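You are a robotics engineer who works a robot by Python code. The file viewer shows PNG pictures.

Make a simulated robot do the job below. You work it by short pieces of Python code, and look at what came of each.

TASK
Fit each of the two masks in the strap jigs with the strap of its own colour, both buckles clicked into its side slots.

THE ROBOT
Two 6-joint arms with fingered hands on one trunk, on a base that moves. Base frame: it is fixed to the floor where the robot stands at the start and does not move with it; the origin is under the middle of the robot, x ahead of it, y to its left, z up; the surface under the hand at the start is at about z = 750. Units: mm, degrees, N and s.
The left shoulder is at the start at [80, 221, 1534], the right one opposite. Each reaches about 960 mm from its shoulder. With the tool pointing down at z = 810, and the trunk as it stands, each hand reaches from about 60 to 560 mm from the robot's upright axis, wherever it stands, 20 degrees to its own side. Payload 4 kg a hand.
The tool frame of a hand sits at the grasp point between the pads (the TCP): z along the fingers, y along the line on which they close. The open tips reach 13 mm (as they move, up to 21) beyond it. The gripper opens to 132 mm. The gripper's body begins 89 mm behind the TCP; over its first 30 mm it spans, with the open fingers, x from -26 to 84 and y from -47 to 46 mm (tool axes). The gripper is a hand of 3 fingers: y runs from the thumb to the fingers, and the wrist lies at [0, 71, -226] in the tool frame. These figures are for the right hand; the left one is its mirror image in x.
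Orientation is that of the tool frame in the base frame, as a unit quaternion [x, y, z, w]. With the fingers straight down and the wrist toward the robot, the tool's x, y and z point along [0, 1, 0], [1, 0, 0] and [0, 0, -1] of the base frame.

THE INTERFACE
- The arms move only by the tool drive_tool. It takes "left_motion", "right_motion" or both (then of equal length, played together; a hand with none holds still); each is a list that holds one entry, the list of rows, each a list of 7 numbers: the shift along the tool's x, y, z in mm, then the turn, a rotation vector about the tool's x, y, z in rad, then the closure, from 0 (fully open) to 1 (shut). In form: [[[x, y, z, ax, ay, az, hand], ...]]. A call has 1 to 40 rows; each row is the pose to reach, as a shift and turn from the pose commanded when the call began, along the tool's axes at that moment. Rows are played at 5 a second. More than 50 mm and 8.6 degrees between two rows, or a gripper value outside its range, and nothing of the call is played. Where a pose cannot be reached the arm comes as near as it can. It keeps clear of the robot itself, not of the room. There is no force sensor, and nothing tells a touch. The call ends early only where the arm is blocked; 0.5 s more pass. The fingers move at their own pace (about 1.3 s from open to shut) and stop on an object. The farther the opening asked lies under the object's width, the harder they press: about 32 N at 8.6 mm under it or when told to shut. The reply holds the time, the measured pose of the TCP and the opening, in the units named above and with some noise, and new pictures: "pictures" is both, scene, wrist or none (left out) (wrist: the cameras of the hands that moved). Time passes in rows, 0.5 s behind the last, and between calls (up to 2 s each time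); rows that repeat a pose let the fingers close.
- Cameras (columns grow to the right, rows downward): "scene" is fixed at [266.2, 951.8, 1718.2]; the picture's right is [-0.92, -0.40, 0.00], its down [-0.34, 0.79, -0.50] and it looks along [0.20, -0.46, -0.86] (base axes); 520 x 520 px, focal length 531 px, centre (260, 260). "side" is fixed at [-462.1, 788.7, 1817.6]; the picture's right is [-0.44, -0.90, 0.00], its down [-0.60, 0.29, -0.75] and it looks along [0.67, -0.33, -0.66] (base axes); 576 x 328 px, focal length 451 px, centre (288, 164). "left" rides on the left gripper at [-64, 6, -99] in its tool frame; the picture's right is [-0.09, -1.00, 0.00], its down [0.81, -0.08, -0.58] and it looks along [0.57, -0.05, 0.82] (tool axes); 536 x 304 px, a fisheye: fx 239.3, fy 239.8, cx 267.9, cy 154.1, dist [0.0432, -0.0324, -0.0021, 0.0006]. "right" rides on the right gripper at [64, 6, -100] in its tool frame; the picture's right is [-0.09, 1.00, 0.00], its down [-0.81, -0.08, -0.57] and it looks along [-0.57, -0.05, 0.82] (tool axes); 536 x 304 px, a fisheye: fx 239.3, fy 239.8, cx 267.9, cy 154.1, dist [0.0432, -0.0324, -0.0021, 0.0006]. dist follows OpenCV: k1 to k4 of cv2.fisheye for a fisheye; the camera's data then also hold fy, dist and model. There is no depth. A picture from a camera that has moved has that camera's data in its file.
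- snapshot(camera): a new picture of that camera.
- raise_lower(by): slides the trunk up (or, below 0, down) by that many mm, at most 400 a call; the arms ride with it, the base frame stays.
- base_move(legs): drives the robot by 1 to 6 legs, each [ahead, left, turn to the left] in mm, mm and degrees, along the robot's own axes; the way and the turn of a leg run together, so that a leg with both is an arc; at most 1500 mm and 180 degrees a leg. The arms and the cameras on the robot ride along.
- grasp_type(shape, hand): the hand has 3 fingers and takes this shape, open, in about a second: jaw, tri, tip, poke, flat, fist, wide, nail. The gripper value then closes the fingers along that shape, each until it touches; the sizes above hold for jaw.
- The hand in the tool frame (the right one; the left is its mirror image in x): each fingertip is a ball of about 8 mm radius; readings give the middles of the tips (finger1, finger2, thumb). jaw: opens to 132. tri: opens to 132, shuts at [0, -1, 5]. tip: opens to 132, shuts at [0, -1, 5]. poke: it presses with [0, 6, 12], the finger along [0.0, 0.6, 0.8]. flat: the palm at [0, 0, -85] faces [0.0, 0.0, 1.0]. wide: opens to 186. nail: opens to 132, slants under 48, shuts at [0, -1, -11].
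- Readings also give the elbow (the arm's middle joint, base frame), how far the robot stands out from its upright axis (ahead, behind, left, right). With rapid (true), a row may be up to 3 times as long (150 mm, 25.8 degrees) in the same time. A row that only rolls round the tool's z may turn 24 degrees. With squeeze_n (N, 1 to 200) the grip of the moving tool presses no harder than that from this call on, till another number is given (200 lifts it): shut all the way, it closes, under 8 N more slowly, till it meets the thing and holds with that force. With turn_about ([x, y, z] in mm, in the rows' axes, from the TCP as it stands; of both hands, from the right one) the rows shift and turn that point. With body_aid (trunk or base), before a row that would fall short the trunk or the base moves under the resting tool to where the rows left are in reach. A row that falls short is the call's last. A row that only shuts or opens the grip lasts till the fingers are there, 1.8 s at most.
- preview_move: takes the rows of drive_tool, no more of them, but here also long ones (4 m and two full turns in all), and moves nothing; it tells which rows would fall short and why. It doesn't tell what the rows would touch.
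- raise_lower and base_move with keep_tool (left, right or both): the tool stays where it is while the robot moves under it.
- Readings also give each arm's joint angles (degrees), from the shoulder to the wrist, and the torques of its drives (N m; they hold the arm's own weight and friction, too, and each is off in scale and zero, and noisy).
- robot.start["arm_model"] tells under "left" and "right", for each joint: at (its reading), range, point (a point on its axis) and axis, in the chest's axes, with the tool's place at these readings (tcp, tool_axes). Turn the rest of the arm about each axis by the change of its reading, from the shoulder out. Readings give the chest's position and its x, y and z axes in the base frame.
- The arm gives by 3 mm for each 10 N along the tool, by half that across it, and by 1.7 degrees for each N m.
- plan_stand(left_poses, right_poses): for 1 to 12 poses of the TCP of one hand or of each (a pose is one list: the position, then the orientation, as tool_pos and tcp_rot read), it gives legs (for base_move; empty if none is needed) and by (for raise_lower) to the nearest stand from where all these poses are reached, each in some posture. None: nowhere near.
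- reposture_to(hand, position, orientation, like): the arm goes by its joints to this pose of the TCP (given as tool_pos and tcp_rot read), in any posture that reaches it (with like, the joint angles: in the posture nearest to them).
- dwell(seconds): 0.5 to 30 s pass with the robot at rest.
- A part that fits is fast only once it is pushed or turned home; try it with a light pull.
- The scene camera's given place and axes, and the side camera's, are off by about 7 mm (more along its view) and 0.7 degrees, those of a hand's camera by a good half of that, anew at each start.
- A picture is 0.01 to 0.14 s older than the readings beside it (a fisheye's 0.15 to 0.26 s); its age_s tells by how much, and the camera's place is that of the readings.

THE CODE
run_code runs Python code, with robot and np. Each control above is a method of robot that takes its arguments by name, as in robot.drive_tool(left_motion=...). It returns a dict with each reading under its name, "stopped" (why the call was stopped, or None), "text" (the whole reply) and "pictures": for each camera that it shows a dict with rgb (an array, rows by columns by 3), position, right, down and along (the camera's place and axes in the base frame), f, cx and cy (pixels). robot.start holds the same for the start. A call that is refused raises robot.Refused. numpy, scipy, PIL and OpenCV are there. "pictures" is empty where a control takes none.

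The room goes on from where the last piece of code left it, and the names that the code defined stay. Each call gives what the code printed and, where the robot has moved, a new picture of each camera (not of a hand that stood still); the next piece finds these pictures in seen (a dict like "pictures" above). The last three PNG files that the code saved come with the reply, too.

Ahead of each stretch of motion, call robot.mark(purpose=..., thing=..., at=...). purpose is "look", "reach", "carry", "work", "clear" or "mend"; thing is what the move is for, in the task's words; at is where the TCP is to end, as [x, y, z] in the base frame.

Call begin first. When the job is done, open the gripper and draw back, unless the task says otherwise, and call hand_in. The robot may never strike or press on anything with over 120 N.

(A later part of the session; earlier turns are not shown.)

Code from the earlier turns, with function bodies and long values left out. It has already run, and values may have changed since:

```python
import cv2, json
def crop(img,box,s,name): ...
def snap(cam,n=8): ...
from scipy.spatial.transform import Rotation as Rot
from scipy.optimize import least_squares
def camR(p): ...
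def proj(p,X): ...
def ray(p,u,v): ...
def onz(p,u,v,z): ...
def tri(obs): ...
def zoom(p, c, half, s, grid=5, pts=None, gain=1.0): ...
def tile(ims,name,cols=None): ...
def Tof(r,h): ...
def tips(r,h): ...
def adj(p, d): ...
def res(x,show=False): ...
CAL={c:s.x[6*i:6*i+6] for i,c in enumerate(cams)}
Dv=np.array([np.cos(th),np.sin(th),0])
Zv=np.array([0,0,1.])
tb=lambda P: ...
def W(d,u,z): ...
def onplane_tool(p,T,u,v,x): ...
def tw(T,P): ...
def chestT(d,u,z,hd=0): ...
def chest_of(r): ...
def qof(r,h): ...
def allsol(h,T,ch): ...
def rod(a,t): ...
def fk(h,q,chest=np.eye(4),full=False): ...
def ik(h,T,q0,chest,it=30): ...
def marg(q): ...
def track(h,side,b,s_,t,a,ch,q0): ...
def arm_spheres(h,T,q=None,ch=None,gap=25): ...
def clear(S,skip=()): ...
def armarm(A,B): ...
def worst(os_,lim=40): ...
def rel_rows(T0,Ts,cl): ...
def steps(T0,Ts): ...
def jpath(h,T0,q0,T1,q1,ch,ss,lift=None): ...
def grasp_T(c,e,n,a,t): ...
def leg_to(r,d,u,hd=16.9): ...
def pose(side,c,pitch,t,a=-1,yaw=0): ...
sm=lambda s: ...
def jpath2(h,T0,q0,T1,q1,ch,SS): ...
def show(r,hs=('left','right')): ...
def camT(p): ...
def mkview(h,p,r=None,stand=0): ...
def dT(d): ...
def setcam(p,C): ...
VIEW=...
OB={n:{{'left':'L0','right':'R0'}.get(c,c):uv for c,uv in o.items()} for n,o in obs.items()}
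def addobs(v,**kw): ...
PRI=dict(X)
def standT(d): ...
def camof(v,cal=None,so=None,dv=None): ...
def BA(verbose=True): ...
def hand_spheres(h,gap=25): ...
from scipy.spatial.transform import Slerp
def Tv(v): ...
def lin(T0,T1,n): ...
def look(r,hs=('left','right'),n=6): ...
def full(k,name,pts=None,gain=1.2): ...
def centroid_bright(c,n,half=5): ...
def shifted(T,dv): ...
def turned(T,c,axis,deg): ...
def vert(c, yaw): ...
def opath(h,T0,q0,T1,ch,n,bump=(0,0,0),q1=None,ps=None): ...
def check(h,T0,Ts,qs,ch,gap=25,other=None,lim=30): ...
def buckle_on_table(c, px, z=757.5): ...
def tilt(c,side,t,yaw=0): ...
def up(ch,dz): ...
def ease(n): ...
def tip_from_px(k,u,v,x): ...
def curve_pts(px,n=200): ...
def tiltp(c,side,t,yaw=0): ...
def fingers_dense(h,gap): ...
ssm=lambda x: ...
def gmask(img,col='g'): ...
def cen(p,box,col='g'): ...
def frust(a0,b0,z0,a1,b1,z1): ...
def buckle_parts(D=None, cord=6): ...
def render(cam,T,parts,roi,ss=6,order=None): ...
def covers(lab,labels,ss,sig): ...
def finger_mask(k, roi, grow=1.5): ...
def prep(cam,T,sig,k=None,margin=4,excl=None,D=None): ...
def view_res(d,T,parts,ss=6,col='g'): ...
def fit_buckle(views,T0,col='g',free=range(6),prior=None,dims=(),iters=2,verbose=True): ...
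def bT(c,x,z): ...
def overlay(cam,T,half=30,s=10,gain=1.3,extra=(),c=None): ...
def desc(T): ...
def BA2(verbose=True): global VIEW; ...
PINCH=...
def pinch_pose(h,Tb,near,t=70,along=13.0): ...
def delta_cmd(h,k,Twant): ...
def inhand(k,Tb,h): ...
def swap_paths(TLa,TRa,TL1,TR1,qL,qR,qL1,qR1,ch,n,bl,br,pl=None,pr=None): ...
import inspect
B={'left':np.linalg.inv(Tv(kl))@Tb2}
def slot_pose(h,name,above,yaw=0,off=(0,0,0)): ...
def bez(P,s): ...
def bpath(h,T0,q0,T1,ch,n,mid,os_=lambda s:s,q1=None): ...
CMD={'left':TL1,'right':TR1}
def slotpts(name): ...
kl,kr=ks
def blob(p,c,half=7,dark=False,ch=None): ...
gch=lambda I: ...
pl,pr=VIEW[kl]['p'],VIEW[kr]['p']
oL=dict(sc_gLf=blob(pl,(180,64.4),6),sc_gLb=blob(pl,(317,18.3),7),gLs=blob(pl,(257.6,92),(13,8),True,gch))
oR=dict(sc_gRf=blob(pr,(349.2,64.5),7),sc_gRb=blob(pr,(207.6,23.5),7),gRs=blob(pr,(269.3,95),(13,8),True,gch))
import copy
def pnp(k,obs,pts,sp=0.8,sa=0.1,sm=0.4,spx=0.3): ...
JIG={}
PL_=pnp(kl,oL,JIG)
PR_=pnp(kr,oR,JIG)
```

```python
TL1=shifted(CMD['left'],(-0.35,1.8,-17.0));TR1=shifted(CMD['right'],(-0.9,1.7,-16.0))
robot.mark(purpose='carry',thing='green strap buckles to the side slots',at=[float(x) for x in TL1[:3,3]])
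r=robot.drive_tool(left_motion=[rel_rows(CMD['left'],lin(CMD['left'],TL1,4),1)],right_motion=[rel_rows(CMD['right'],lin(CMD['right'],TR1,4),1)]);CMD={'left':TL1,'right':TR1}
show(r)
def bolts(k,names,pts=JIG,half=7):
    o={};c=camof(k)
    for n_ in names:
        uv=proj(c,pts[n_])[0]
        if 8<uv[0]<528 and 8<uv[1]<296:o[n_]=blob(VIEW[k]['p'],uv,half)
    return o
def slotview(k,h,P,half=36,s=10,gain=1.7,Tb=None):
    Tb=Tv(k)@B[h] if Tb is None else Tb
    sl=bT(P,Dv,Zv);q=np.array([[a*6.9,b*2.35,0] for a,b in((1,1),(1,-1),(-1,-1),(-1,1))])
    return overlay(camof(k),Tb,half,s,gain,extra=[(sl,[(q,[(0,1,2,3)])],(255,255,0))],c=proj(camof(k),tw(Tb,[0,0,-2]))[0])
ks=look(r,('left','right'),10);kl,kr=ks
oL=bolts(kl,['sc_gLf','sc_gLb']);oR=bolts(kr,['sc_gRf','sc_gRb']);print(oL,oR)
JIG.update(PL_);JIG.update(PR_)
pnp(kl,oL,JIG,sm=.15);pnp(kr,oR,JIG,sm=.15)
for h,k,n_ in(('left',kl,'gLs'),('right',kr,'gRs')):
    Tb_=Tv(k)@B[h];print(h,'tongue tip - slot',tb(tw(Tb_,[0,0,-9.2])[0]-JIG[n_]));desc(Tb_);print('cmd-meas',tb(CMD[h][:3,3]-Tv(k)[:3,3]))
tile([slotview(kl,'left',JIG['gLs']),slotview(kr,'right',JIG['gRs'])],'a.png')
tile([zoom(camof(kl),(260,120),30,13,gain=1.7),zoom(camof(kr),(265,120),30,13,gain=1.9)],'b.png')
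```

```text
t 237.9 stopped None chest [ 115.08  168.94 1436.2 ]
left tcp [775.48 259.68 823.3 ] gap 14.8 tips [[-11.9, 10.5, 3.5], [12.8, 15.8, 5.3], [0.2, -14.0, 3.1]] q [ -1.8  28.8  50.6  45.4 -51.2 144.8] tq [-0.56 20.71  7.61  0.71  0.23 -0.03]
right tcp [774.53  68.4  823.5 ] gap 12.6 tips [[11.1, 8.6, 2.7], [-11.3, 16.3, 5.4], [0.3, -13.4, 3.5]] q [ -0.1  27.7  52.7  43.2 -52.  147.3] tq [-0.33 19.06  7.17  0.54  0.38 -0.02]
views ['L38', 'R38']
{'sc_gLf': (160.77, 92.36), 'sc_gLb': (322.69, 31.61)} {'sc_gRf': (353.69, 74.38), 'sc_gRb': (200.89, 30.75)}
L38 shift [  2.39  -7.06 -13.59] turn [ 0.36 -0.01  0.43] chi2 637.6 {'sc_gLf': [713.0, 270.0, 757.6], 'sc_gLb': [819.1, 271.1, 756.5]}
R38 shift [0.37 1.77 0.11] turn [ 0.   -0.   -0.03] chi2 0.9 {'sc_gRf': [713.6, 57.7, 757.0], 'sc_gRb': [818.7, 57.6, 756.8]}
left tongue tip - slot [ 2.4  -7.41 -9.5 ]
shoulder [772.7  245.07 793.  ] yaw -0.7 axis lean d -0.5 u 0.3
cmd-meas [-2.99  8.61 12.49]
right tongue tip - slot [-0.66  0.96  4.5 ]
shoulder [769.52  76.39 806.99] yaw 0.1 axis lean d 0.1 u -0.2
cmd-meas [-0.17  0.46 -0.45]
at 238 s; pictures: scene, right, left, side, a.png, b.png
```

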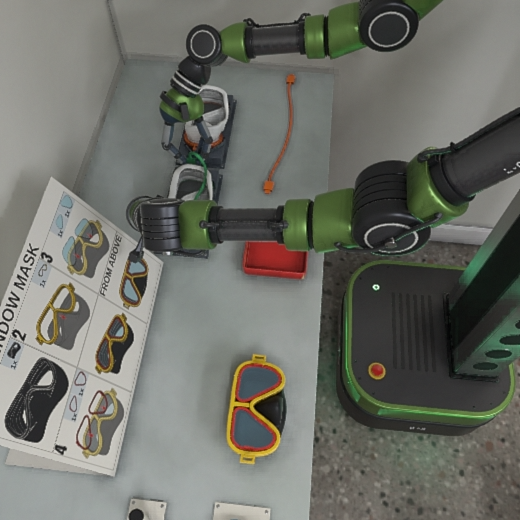

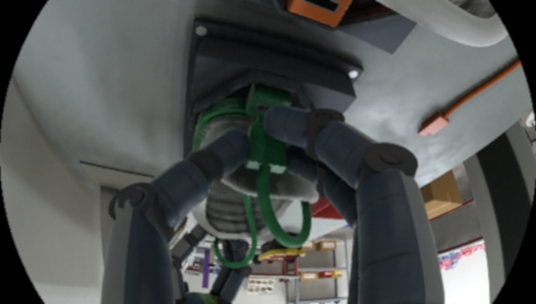

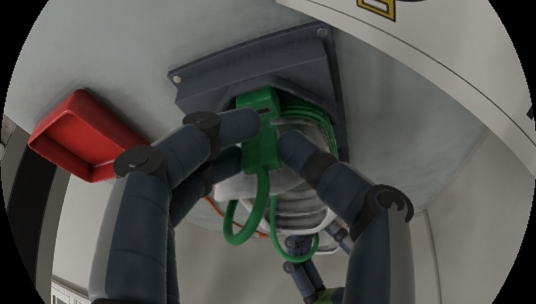

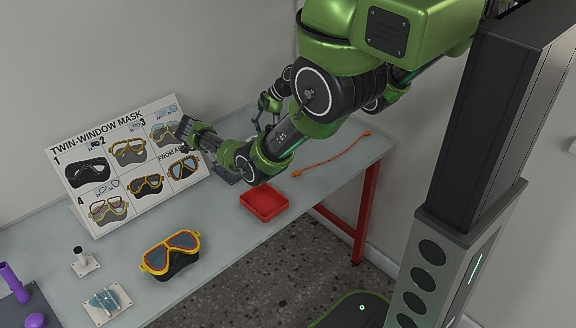

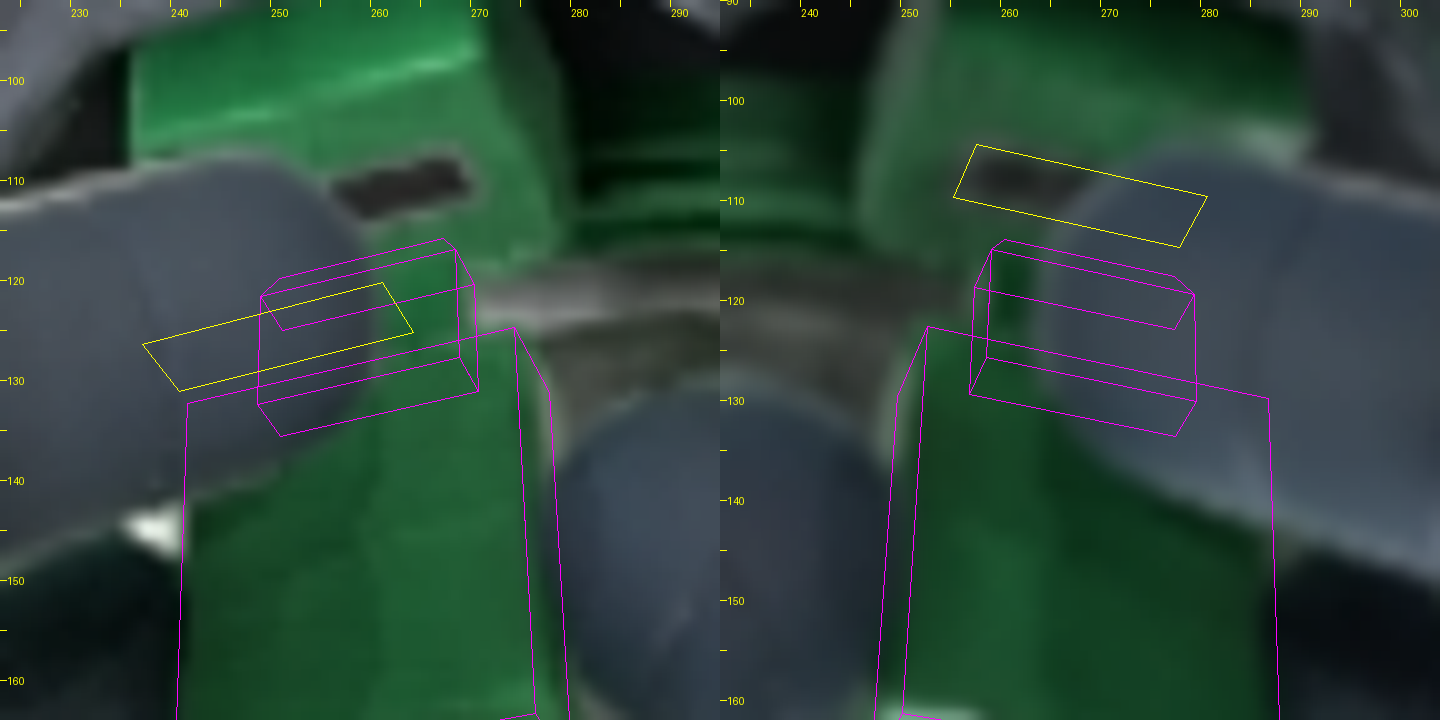

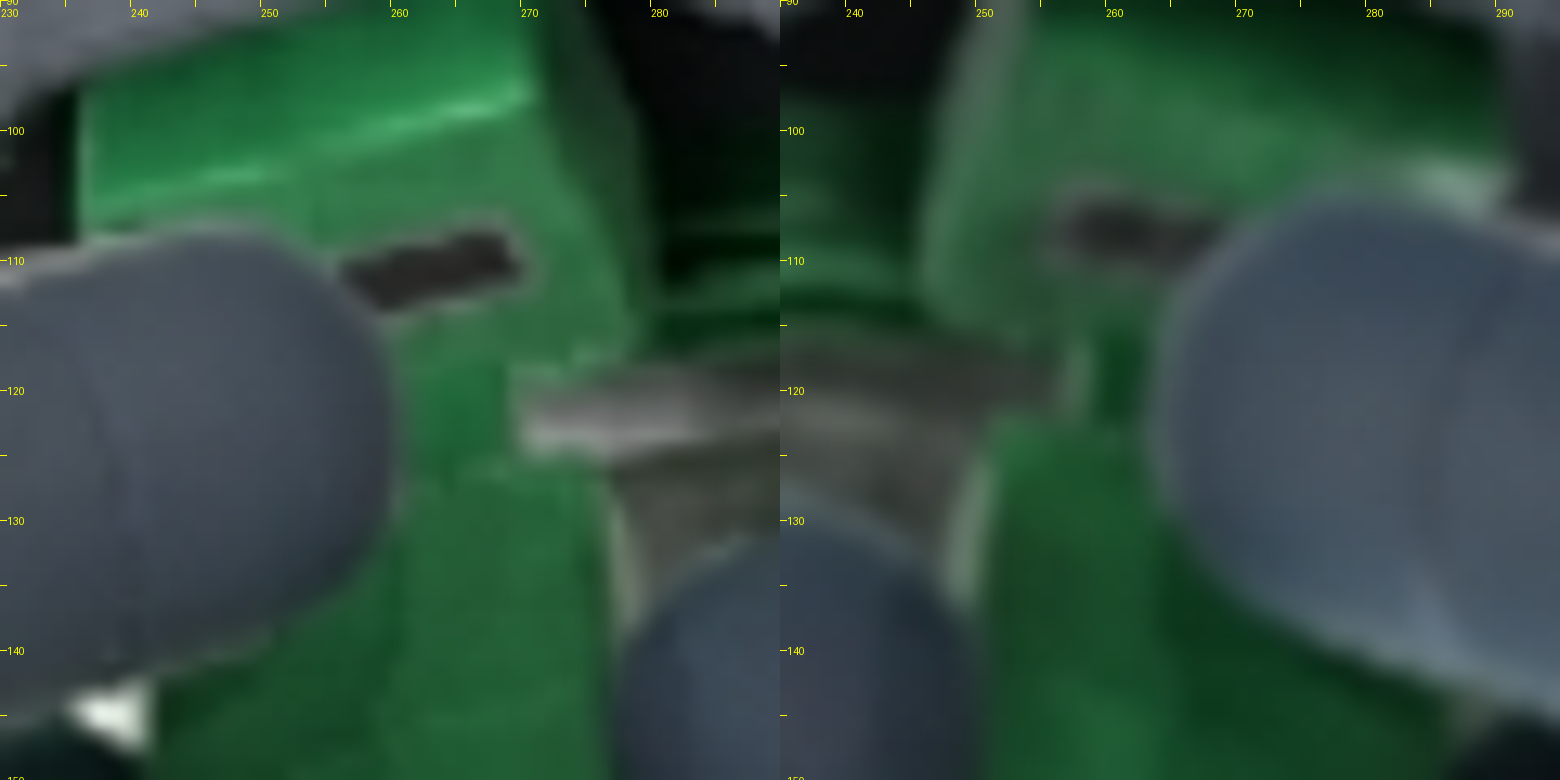

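```python
def bolt(p,c,R=3.6,search=4):
    I=np.asarray(p['rgb'],float).mean(2);best=None
    ys,xs=np.mgrid[:I.shape[0],:I.shape[1]]+.5;x0,y0=max(0,int(c[0])-14),max(0,int(c[1])-14);sl=(slice(y0,y0+29),slice(x0,x0+29));I,xs,ys=I[sl],xs[sl],ys[sl]
    def sc(u,v):
        d=np.hypot(xs-u,ys-v);a=np.clip(R+.5-d,0,1);b=np.clip(R+2.3-d,0,1)-a;return (I*a).sum()/a.sum()-(I*b).sum()/b.sum()
    g=[(sc(c[0]+a,c[1]+b),c[0]+a,c[1]+b) for a in np.arange(-search,search+.1,.5) for b in np.arange(-search,search+.1,.5)];_,u,v=max(g)
    g=[(sc(u+a,v+b),u+a,v+b) for a in np.arange(-.5,.51,.1) for b in np.arange(-.5,.51,.1)];_,u,v=max(g);return round(u,2),round(v,2)
def bolts(k,names,pts=JIG,search=4):
    o={};c=camof(k,dv=np.zeros(6))
    for n_ in names:
        uv=proj(c,pts[n_])[0];R=3.1*240/np.linalg.norm(pts[n_]-c['position'])*.92
        if 6<uv[0]<530 and 6<uv[1]<298:o[n_]=tuple(float(x) for x in bolt(VIEW[k]['p'],uv,R,search))
    return o
print(bolts('L37',['sc_gLf','sc_gLb']),bolts('R37',['sc_gRf','sc_gRb']))
oL=bolts(kl,['sc_gLf','sc_gLb']);oR=bolts(kr,['sc_gRf','sc_gRb']);print(oL,oR)
pnp(kl,oL,JIG,sm=.15);pnp(kr,oR,JIG,sm=.15)
for h,k,n_ in(('left',kl,'gLs'),('right',kr,'gRs')):
    Tb_=Tv(k)@B[h];print(h,'tongue tip - slot',tb(tw(Tb_,[0,0,-9.2])[0]-JIG[n_]));desc(Tb_);print('cmd-meas',tb(CMD[h][:3,3]-Tv(k)[:3,3]))
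tile([slotview(kl,'left',JIG['gLs']),slotview(kr,'right',JIG['gRs'])],'a.png')
```

```text
{'sc_gLf': (180.05, 64.51), 'sc_gLb': (317.09, 18.09)} {'sc_gRf': (349.18, 64.61), 'sc_gRb': (207.81, 23.76)}
{'sc_gLf': (176.89, 79.42), 'sc_gLb': (322.09, 32.23)} {'sc_gRf': (353.28, 74.46), 'sc_gRb': (200.59, 30.66)}
L38 shift [0.82 0.71 1.09] turn [-0.01  0.02 -0.04] chi2 3.9 {'sc_gLf': [713.8, 270.3, 756.8], 'sc_gLb': [818.4, 270.6, 756.7]}
R38 shift [0.16 1.67 0.17] turn [ 0.   -0.   -0.04] chi2 1.7 {'sc_gRf': [713.6, 57.7, 757.0], 'sc_gRb': [818.7, 57.5, 756.8]}
left tongue tip - slot [0.64 0.41 5.2 ]
shoulder [771.02 252.87 807.7 ] yaw -0.4 axis lean d -0.0 u 0.1
cmd-meas [-1.42  0.84 -2.19]
right tongue tip - slot [-0.87  0.86  4.55]
shoulder [769.31  76.29 807.05] yaw 0.1 axis lean d 0.1 u -0.2
cmd-meas [ 0.04  0.56 -0.51]
at 238 s; pictures: a.png
```

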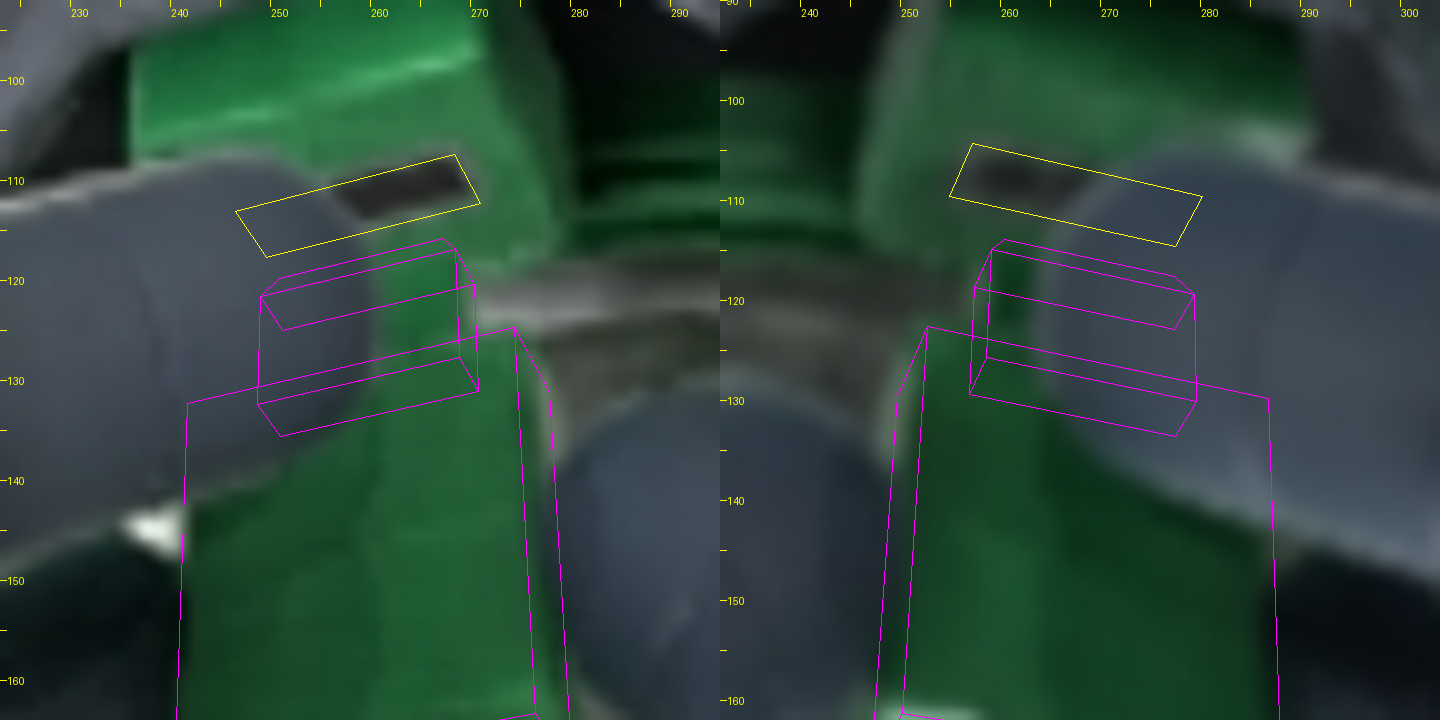

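```python
TL1=shifted(CMD['left'],(-0.5,-0.3,-10.0));TR1=shifted(CMD['right'],(0.4,-0.1,-10.0))
def linu(T0,T1,n):
    sl=Slerp([0,1],Rot.from_matrix([T0[:3,:3],T1[:3,:3]]));out=[]
    for s in np.arange(1,n+1)/n:
        T=np.eye(4);T[:3,:3]=sl(min(s,1)).as_matrix();T[:3,3]=T0[:3,3]*(1-s)+T1[:3,3]*s;out.append(T)
    return out
def feed(h,lat,dz,n):
    T0=CMD[h];return [shifted(T0,(lat[0]*min(1,3*s),lat[1]*min(1,3*s),dz*s)) for s in np.arange(1,n+1)/n]
TsL=feed('left',(-.5,-.3),-10,5);TsR=feed('right',(.4,-.1),-10,5)
robot.mark(purpose='work',thing='green strap buckles into the side slots',at=[float(x) for x in TsL[-1][:3,3]])
r=robot.drive_tool(left_motion=[rel_rows(CMD['left'],TsL,1)],right_motion=[rel_rows(CMD['right'],TsR,1)]);CMD={'left':TsL[-1],'right':TsR[-1]}
show(r)
def status(r,spec,n=10,name='a.png',half=42,s=9):
    ks=look(r,tuple(spec),n);ims=[]
    for k,(h,sl) in zip(ks,spec.items()):
        o=bolts(k,['sc_'+sl+'f','sc_'+sl+'b']);pnp(k,o,JIG,sm=.15)
        Tb_=Tv(k)@B[h];print(h,'shoulder - slot (if unmoved in hand)',tb(Tb_[:3,3]-JIG[sl+'s']),'cmd-meas',tb(CMD[h][:3,3]-Tv(k)[:3,3]))
        ims.append(slotview(k,h,JIG[sl+'s'],half,s) if False else overlay(camof(k),Tb_,half,s,1.7,extra=[(bT(JIG[sl+'s'],Dv,Zv),[(np.array([[a*6.9,b*2.35,0] for a,b in((1,1),(1,-1),(-1,-1),(-1,1))]),[(0,1,2,3)])],(255,255,0))]))
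    tile(ims,name);tile([zoom(camof(k),(262,140),half,s,gain=1.8) for k in ks],'b.png');return ks
kl,kr=status(r,{'left':'gL','right':'gR'})
```

```text
t 239.5 stopped None chest [ 114.53  168.17 1435.2 ]
left tcp [774.42 259.27 812.8 ] gap 14.9 tips [[-11.9, 10.5, 3.5], [12.8, 15.8, 5.3], [0.2, -14.0, 3.1]] q [ -1.8  29.7  47.3  46.8 -49.4 142.5] tq [-0.49 19.45  6.27  0.53  0.2  -0.03]
right tcp [774.5  68.3 816.7] gap 13.4 tips [[11.1, 8.6, 2.7], [-12.3, 16.0, 4.9], [0.6, -13.4, 3.2]] q [  0.   28.6  50.1  44.4 -50.7 145.6] tq [-1.11 15.08  5.46 -0.2   0.61 -0.26]
views ['L39', 'R39']
L39 shift [-0.1   1.17  1.  ] turn [-0.04  0.02 -0.08] chi2 6.7 {'sc_gLf': [713.8, 270.3, 756.8], 'sc_gLb': [818.5, 270.5, 756.8]}
left shoulder - slot (if unmoved in hand) [-0.53  0.33  3.6 ] cmd-meas [-0.75  0.63 -1.4 ]
R39 shift [0.62 1.13 0.28] turn [-0.01 -0.    0.03] chi2 0.7 {'sc_gRf': [713.6, 57.7, 756.9], 'sc_gRb': [818.7, 57.6, 756.9]}
right shoulder - slot (if unmoved in hand) [0.49 0.5  7.16] cmd-meas [-0.86  0.82 -3.91]
at 239 s; pictures: scene, right, left, side, a.png, b.png
```

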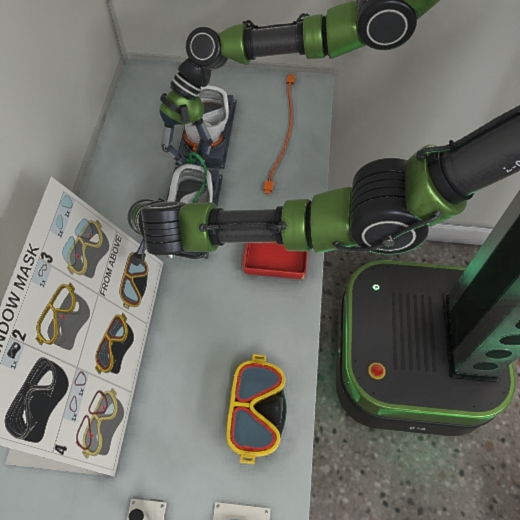

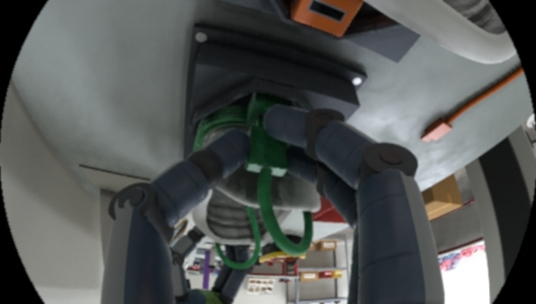

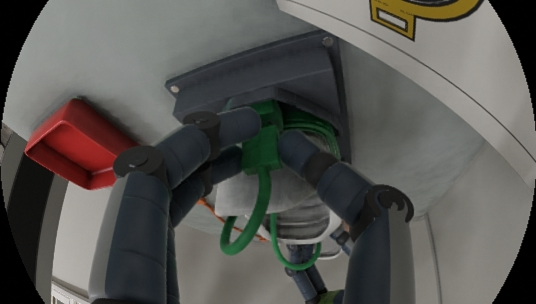

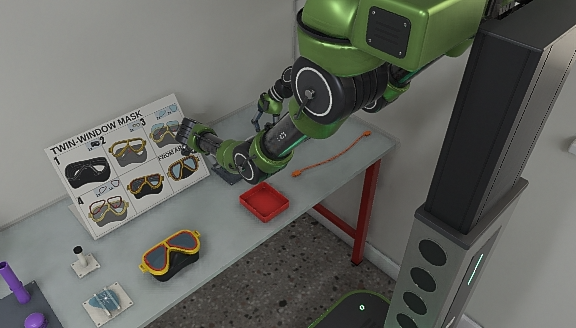

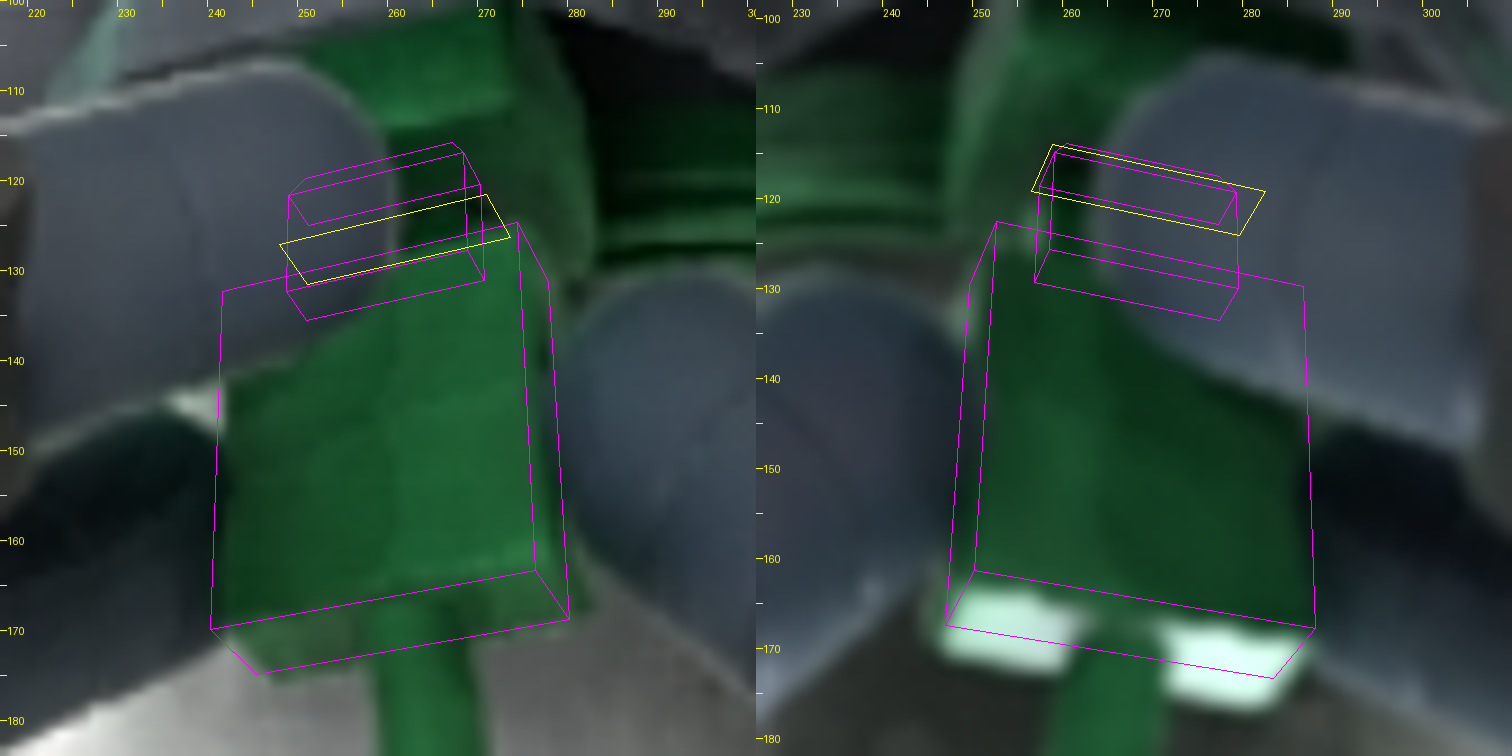

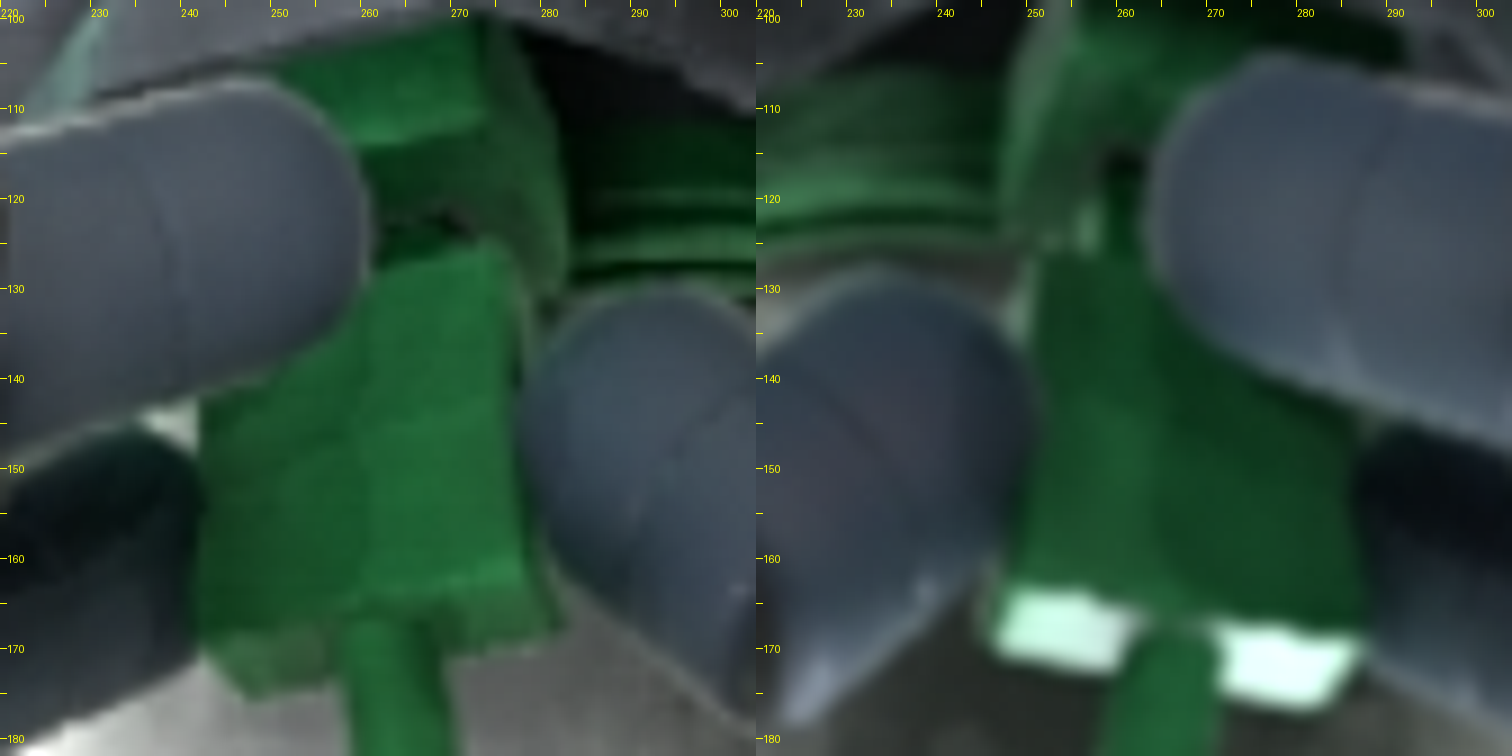

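```python
pr=snap('right',30);VIEW[kr]['p']['rgb']=pr['rgb']
TbR=fit_buckle([(camof(kr),.9,kr,3,lambda x,y:y<131)],shifted(Tv(kr)@B['right'],(0,0,2)),iters=3);desc(TbR);inhand(kr,TbR,'right');print(tb(tw(TbR,[0,0,-9.2])[0]-JIG['gRs']))
q4=np.array([[a*6.9,b*2.35,0] for a,b in((1,1),(1,-1),(-1,-1),(-1,1))])
c=camof(kr)
def gam(c,g=.6,k=1.25):
    c=dict(c);c['rgb']=255*(np.clip(np.asarray(c['rgb'],float),0,255)/255)**g*k;return c
tile([zoom(gam(c),(260,120),18,22),overlay(gam(c),TbR,18,22,1,extra=[(bT(JIG['gRs'],Dv,Zv),[(q4,[(0,1,2,3)])],(255,255,0))],c=(260,120))],'a.png')
tile([zoom(gam(camof('R38')),(260,114),18,22),zoom(gam(camof(kl)),(266,122),18,22)],'b.png')
```

```text
rms 0.44 sd [0.23 0.65 0.41 0.21 0.16 0.25] {}
shoulder [770.21  80.32 801.21] yaw -0.0 axis lean d 0.9 u -7.2
tips in buckle frame (x across, y thickness, z along): [[0.6, -21.4, 11.1], [-15.3, -3.1, 15.6], [16.9, -3.4, 14.0]] at contact [[-15.4, -3.3, 15.0], [19.7, -1.2, 13.2]]
[-0.11  6.01 -1.21]
at 239 s; pictures: a.png, b.png
```

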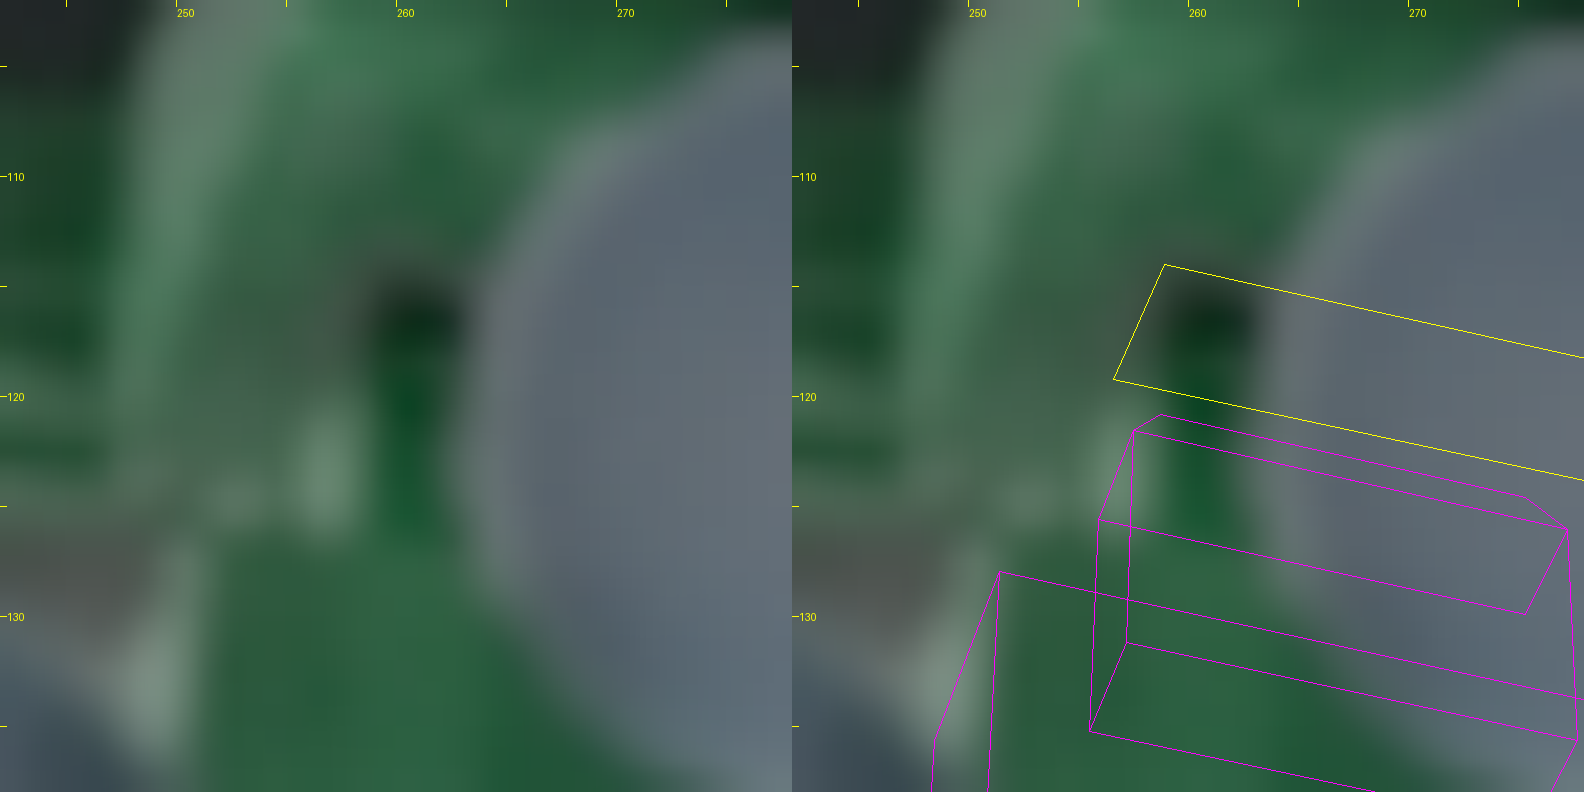

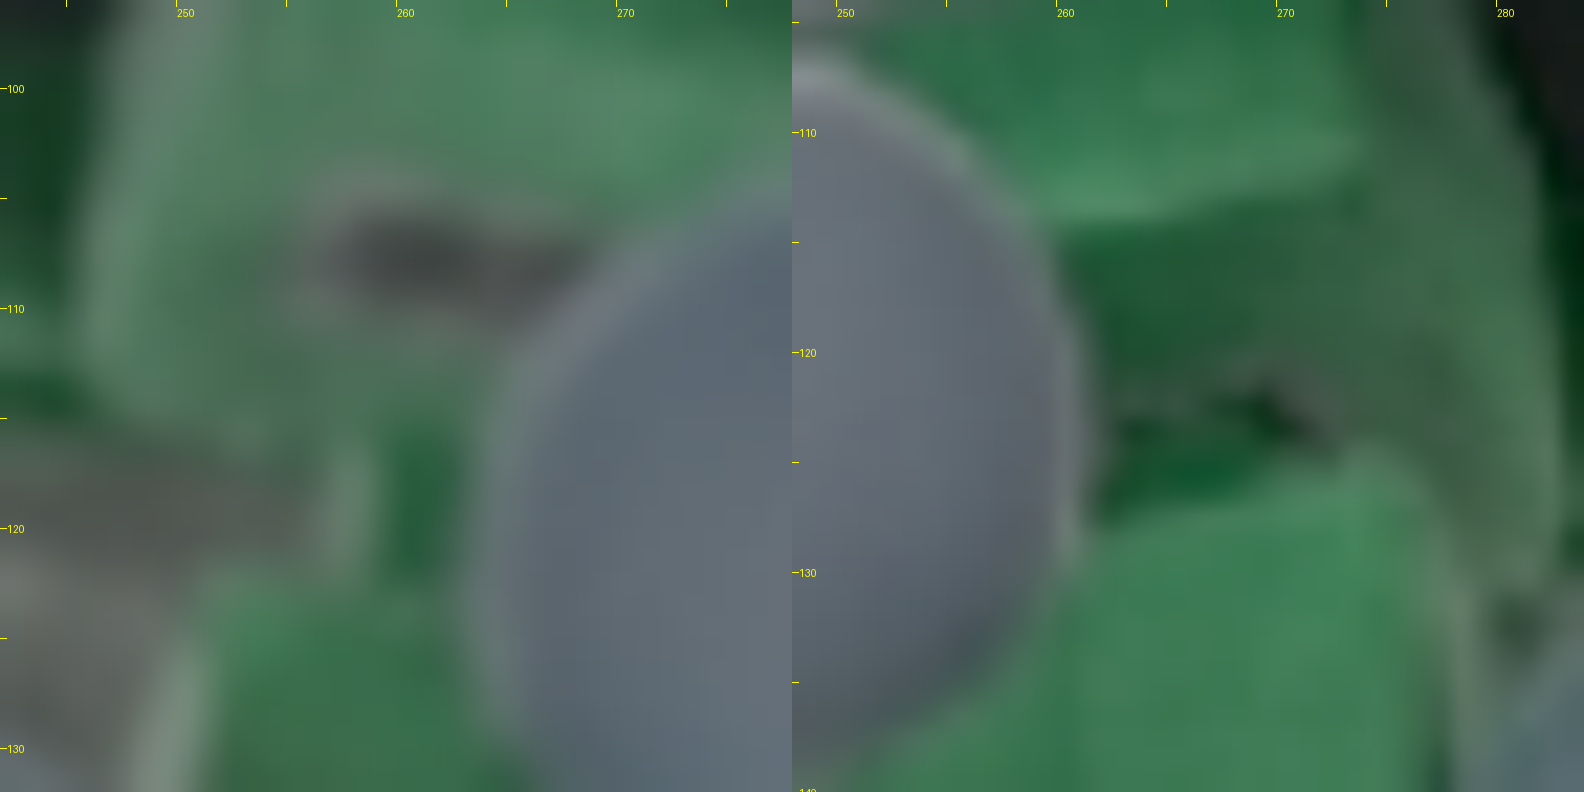

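```python
T0=CMD['right'];TsR=[shifted(T0,v) for v in((0,0,2.5),(-.1,-.3,4.8),(-.4,-1.3,5.3),(-.5,-1.8,5.3))]
robot.mark(purpose='mend',thing='right buckle of the green strap, re-aimed at its slot',at=[float(x) for x in TsR[-1][:3,3]])
r=robot.drive_tool(right_motion=[rel_rows(CMD['right'],TsR,1)]);CMD['right']=TsR[-1]
show(r)
(kr,)=status(r,{'right':'gR'},16)
c=camof(kr)
TbR=fit_buckle([(camof(kr),.9,kr,3,lambda x,y:y<131)],shifted(Tv(kr)@B['right'],(0,0,2)),iters=3,prior=lambda T:3*tw(np.linalg.inv(T)@Tv(kr),np.array(PINCH['right'])).mean(0)[1:2]);desc(TbR);inhand(kr,TbR,'right');print(tb(tw(TbR,[0,0,-9.2])[0]-JIG['gRs']))
tile([zoom(gam(c),(260,120),18,22),overlay(gam(c),TbR,18,22,1,extra=[(bT(JIG['gRs'],Dv,Zv),[(q4,[(0,1,2,3)])],(255,255,0))],c=(260,120))],'c.png')
```

```text
t 240.3 stopped None chest [ 115.25  168.47 1435.7 ]
left tcp [774.64 259.31 812.3 ] gap 14.9 tips [[-11.9, 10.5, 3.5], [12.8, 15.8, 5.3], [0.2, -14.0, 3.1]] q [ -1.8  29.6  47.5  46.7 -49.5 142.6] tq [-0.59 19.3   7.38  0.36  0.06  0.17]
right tcp [773.51  67.45 818.6 ] gap 13.1 tips [[11.1, 8.6, 2.7], [-12.3, 16.0, 4.9], [0.5, -15.2, 4.7]] q [  0.   28.2  51.2  43.9 -51.2 146.2] tq [-0.43 17.96  7.89  0.3   0.15  0.1 ]
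views ['R40']
R40 shift [ 0.67  1.61 -0.15] turn [ 0.01 -0.   -0.  ] chi2 0.3 {'sc_gRf': [713.5, 57.7, 756.9], 'sc_gRb': [818.7, 57.6, 756.9]}
right shoulder - slot (if unmoved in hand) [0.27 0.28 8.34] cmd-meas [-1.16 -0.8   0.19]
rms 0.49 sd [0.17 0.57 0.39 0.18 0.16 0.26] {}
shoulder [770.42  77.75 802.86] yaw 1.7 axis lean d 1.4 u -5.3
tips in buckle frame (x across, y thickness, z along): [[-0.5, -19.4, 9.7], [-15.8, -0.8, 14.7], [17.8, -0.9, 12.0]] at contact [[-15.9, -1.0, 14.1], [19.2, 0.1, 12.6]]
[0.04 3.12 0.4 ]
at 240 s; pictures: scene, side, a.png, b.png, c.png
```

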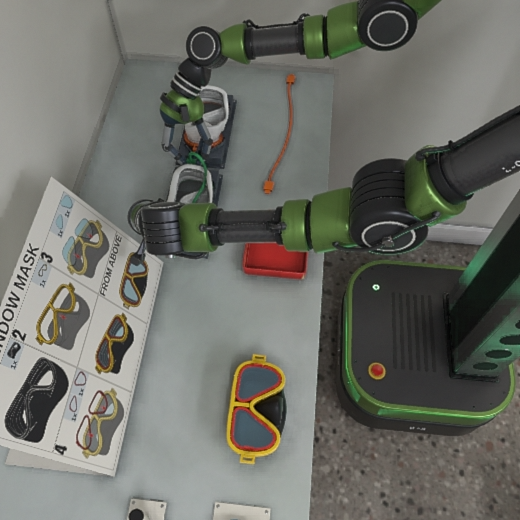

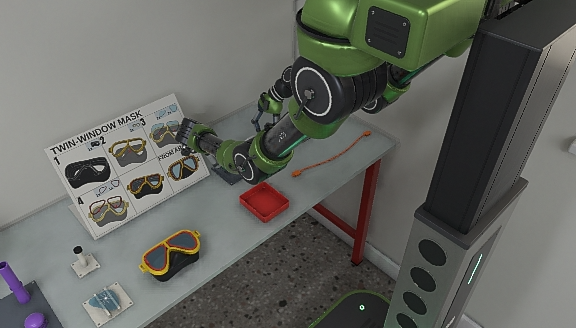

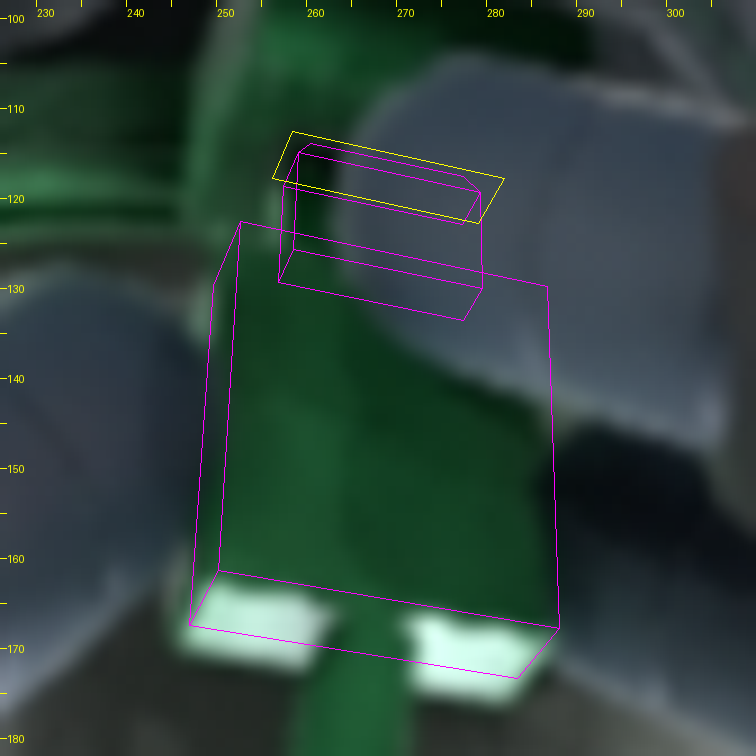

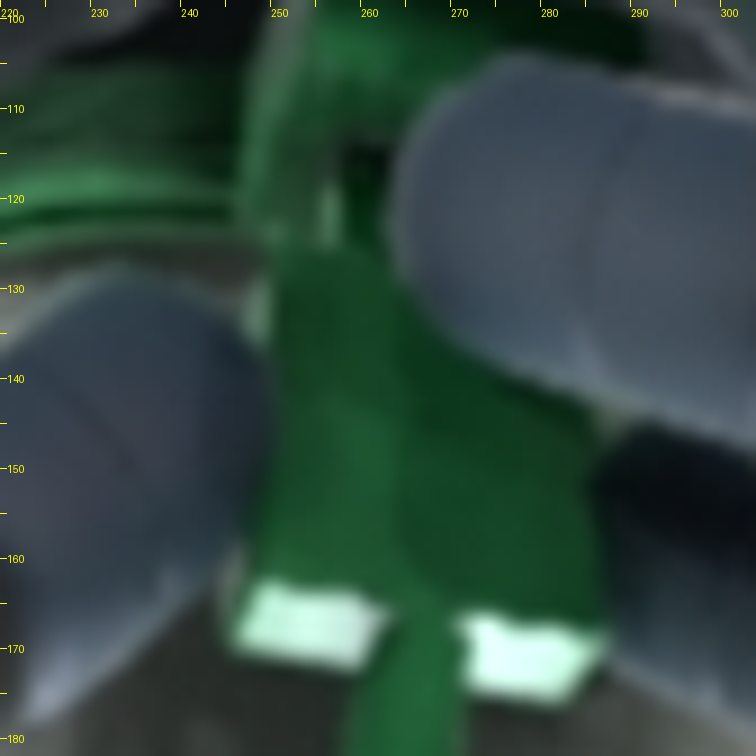

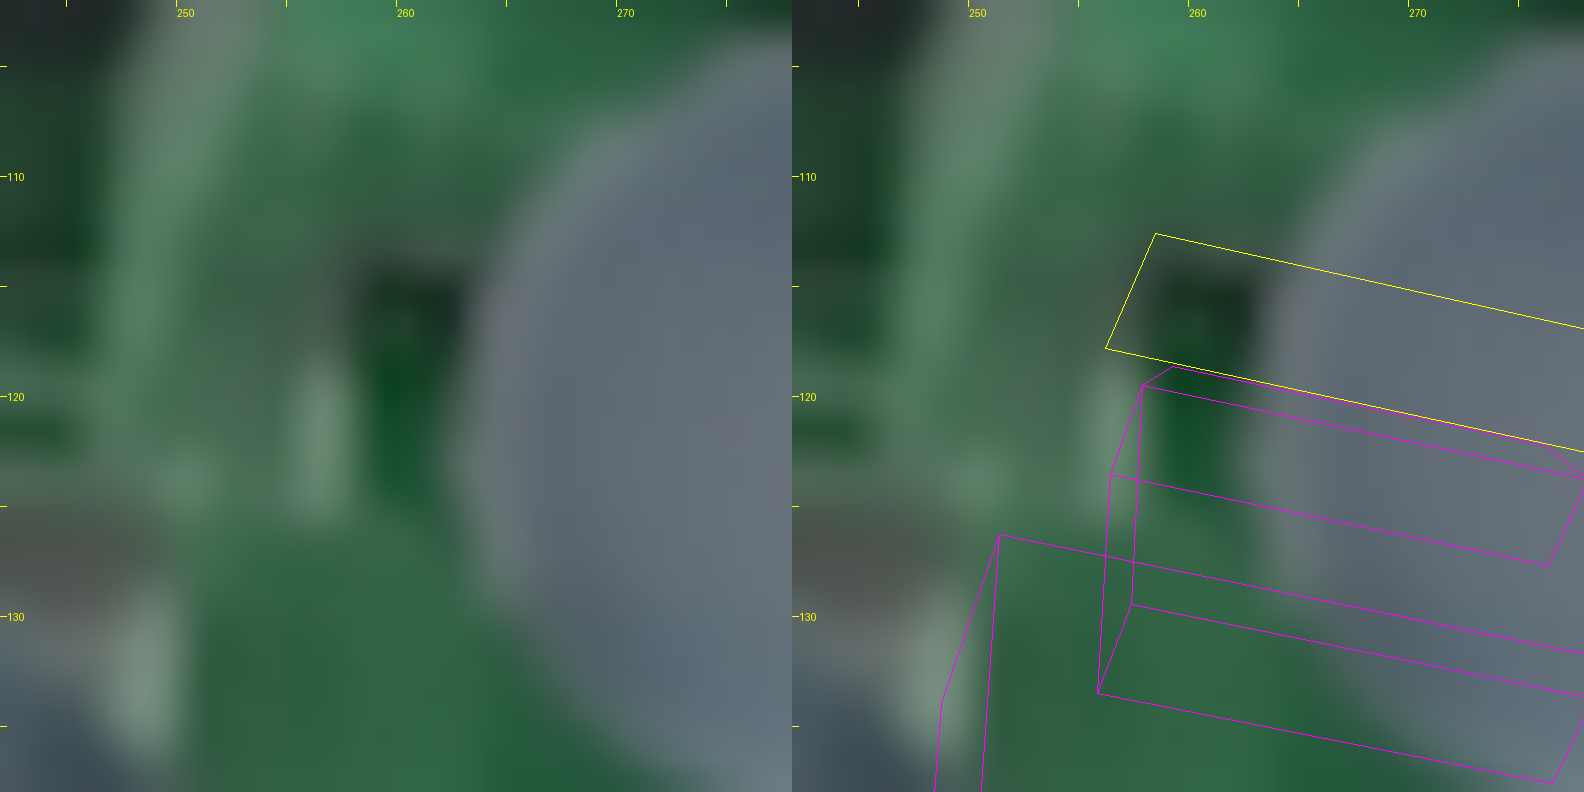

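```python
T0=CMD['right'];tipc=tw(T0@np.linalg.inv(Tv(kr))@TbR,[0,0,-9.2])[0]
TsR=[shifted(turned(T0,tipc,Dv,-3*a),v) for a,v in((0.2,(0,-.3,1.5)),(.6,(-.1,-1.5,2.2)),(1,(-.2,-2.4,2.2)))]
print(tb((TsR[-1]@np.linalg.inv(Tv(kr))@TbR)[:3,2]))
r=robot.drive_tool(right_motion=[rel_rows(CMD['right'],TsR,1)]);CMD['right']=TsR[-1]
show(r)
B['right']=np.linalg.inv(Tv(kr))@TbR
(kr,)=status(r,{'right':'gR'},16)
c=camof(kr)
TbR=fit_buckle([(camof(kr),.9,kr,3,lambda x,y:y<131)],Tv(kr)@B['right'],iters=3,prior=lambda T:3*tw(np.linalg.inv(T)@Tv(kr),np.array(PINCH['right'])).mean(0)[1:2]);desc(TbR);inhand(kr,TbR,'right');print(tb(tw(TbR,[0,0,-9.2])[0]-JIG['gRs']))
tile([zoom(gam(c),(260,120),18,22),overlay(gam(c),TbR,18,22,1,extra=[(bT(JIG['gRs'],Dv,Zv),[(q4,[(0,1,2,3)])],(255,255,0))],c=(260,120))],'c.png')
```

```text
[ 0.02 -0.04  1.  ]
t 241.3 stopped None chest [ 115.35  168.44 1435.8 ]
left tcp [774.64 259.31 812.3 ] gap 14.9 tips [[-11.9, 10.5, 3.5], [12.8, 15.8, 5.3], [0.2, -14.0, 3.1]] q [ -1.8  29.5  47.5  46.7 -49.5 142.6] tq [-0.31 20.54  6.92  0.49  0.13 -0.06]
right tcp [773.61  65.02 820.9 ] gap 13.1 tips [[11.1, 8.6, 2.7], [-12.3, 16.0, 4.9], [0.5, -15.2, 4.7]] q [ -0.9  27.3  54.1  39.2 -51.7 149.2] tq [-0.86 17.85  7.93  0.27  0.26  0.09]
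views ['R41']
R41 shift [ 0.32  2.38 -0.31] turn [ 0.02 -0.01 -0.03] chi2 3.2 {'sc_gRf': [713.5, 57.7, 757.0], 'sc_gRb': [818.7, 57.6, 756.8]}
right shoulder - slot (if unmoved in hand) [-0.58 -0.3  12.11] cmd-meas [-0.47 -0.14 -0.14]
rms 0.50 sd [0.14 0.76 0.42 0.29 0.14 0.25] {}
shoulder [768.98  76.44 804.31] yaw 3.6 axis lean d 2.3 u -2.4
tips in buckle frame (x across, y thickness, z along): [[-0.8, -20.6, 10.9], [-15.6, -1.4, 15.6], [18.0, -2.7, 13.5]] at contact [[-15.7, -1.6, 15.0], [19.5, -1.8, 14.1]]
[-1.55  1.36  1.83]
at 241 s; pictures: scene, right, side, a.png, b.png, c.png
```

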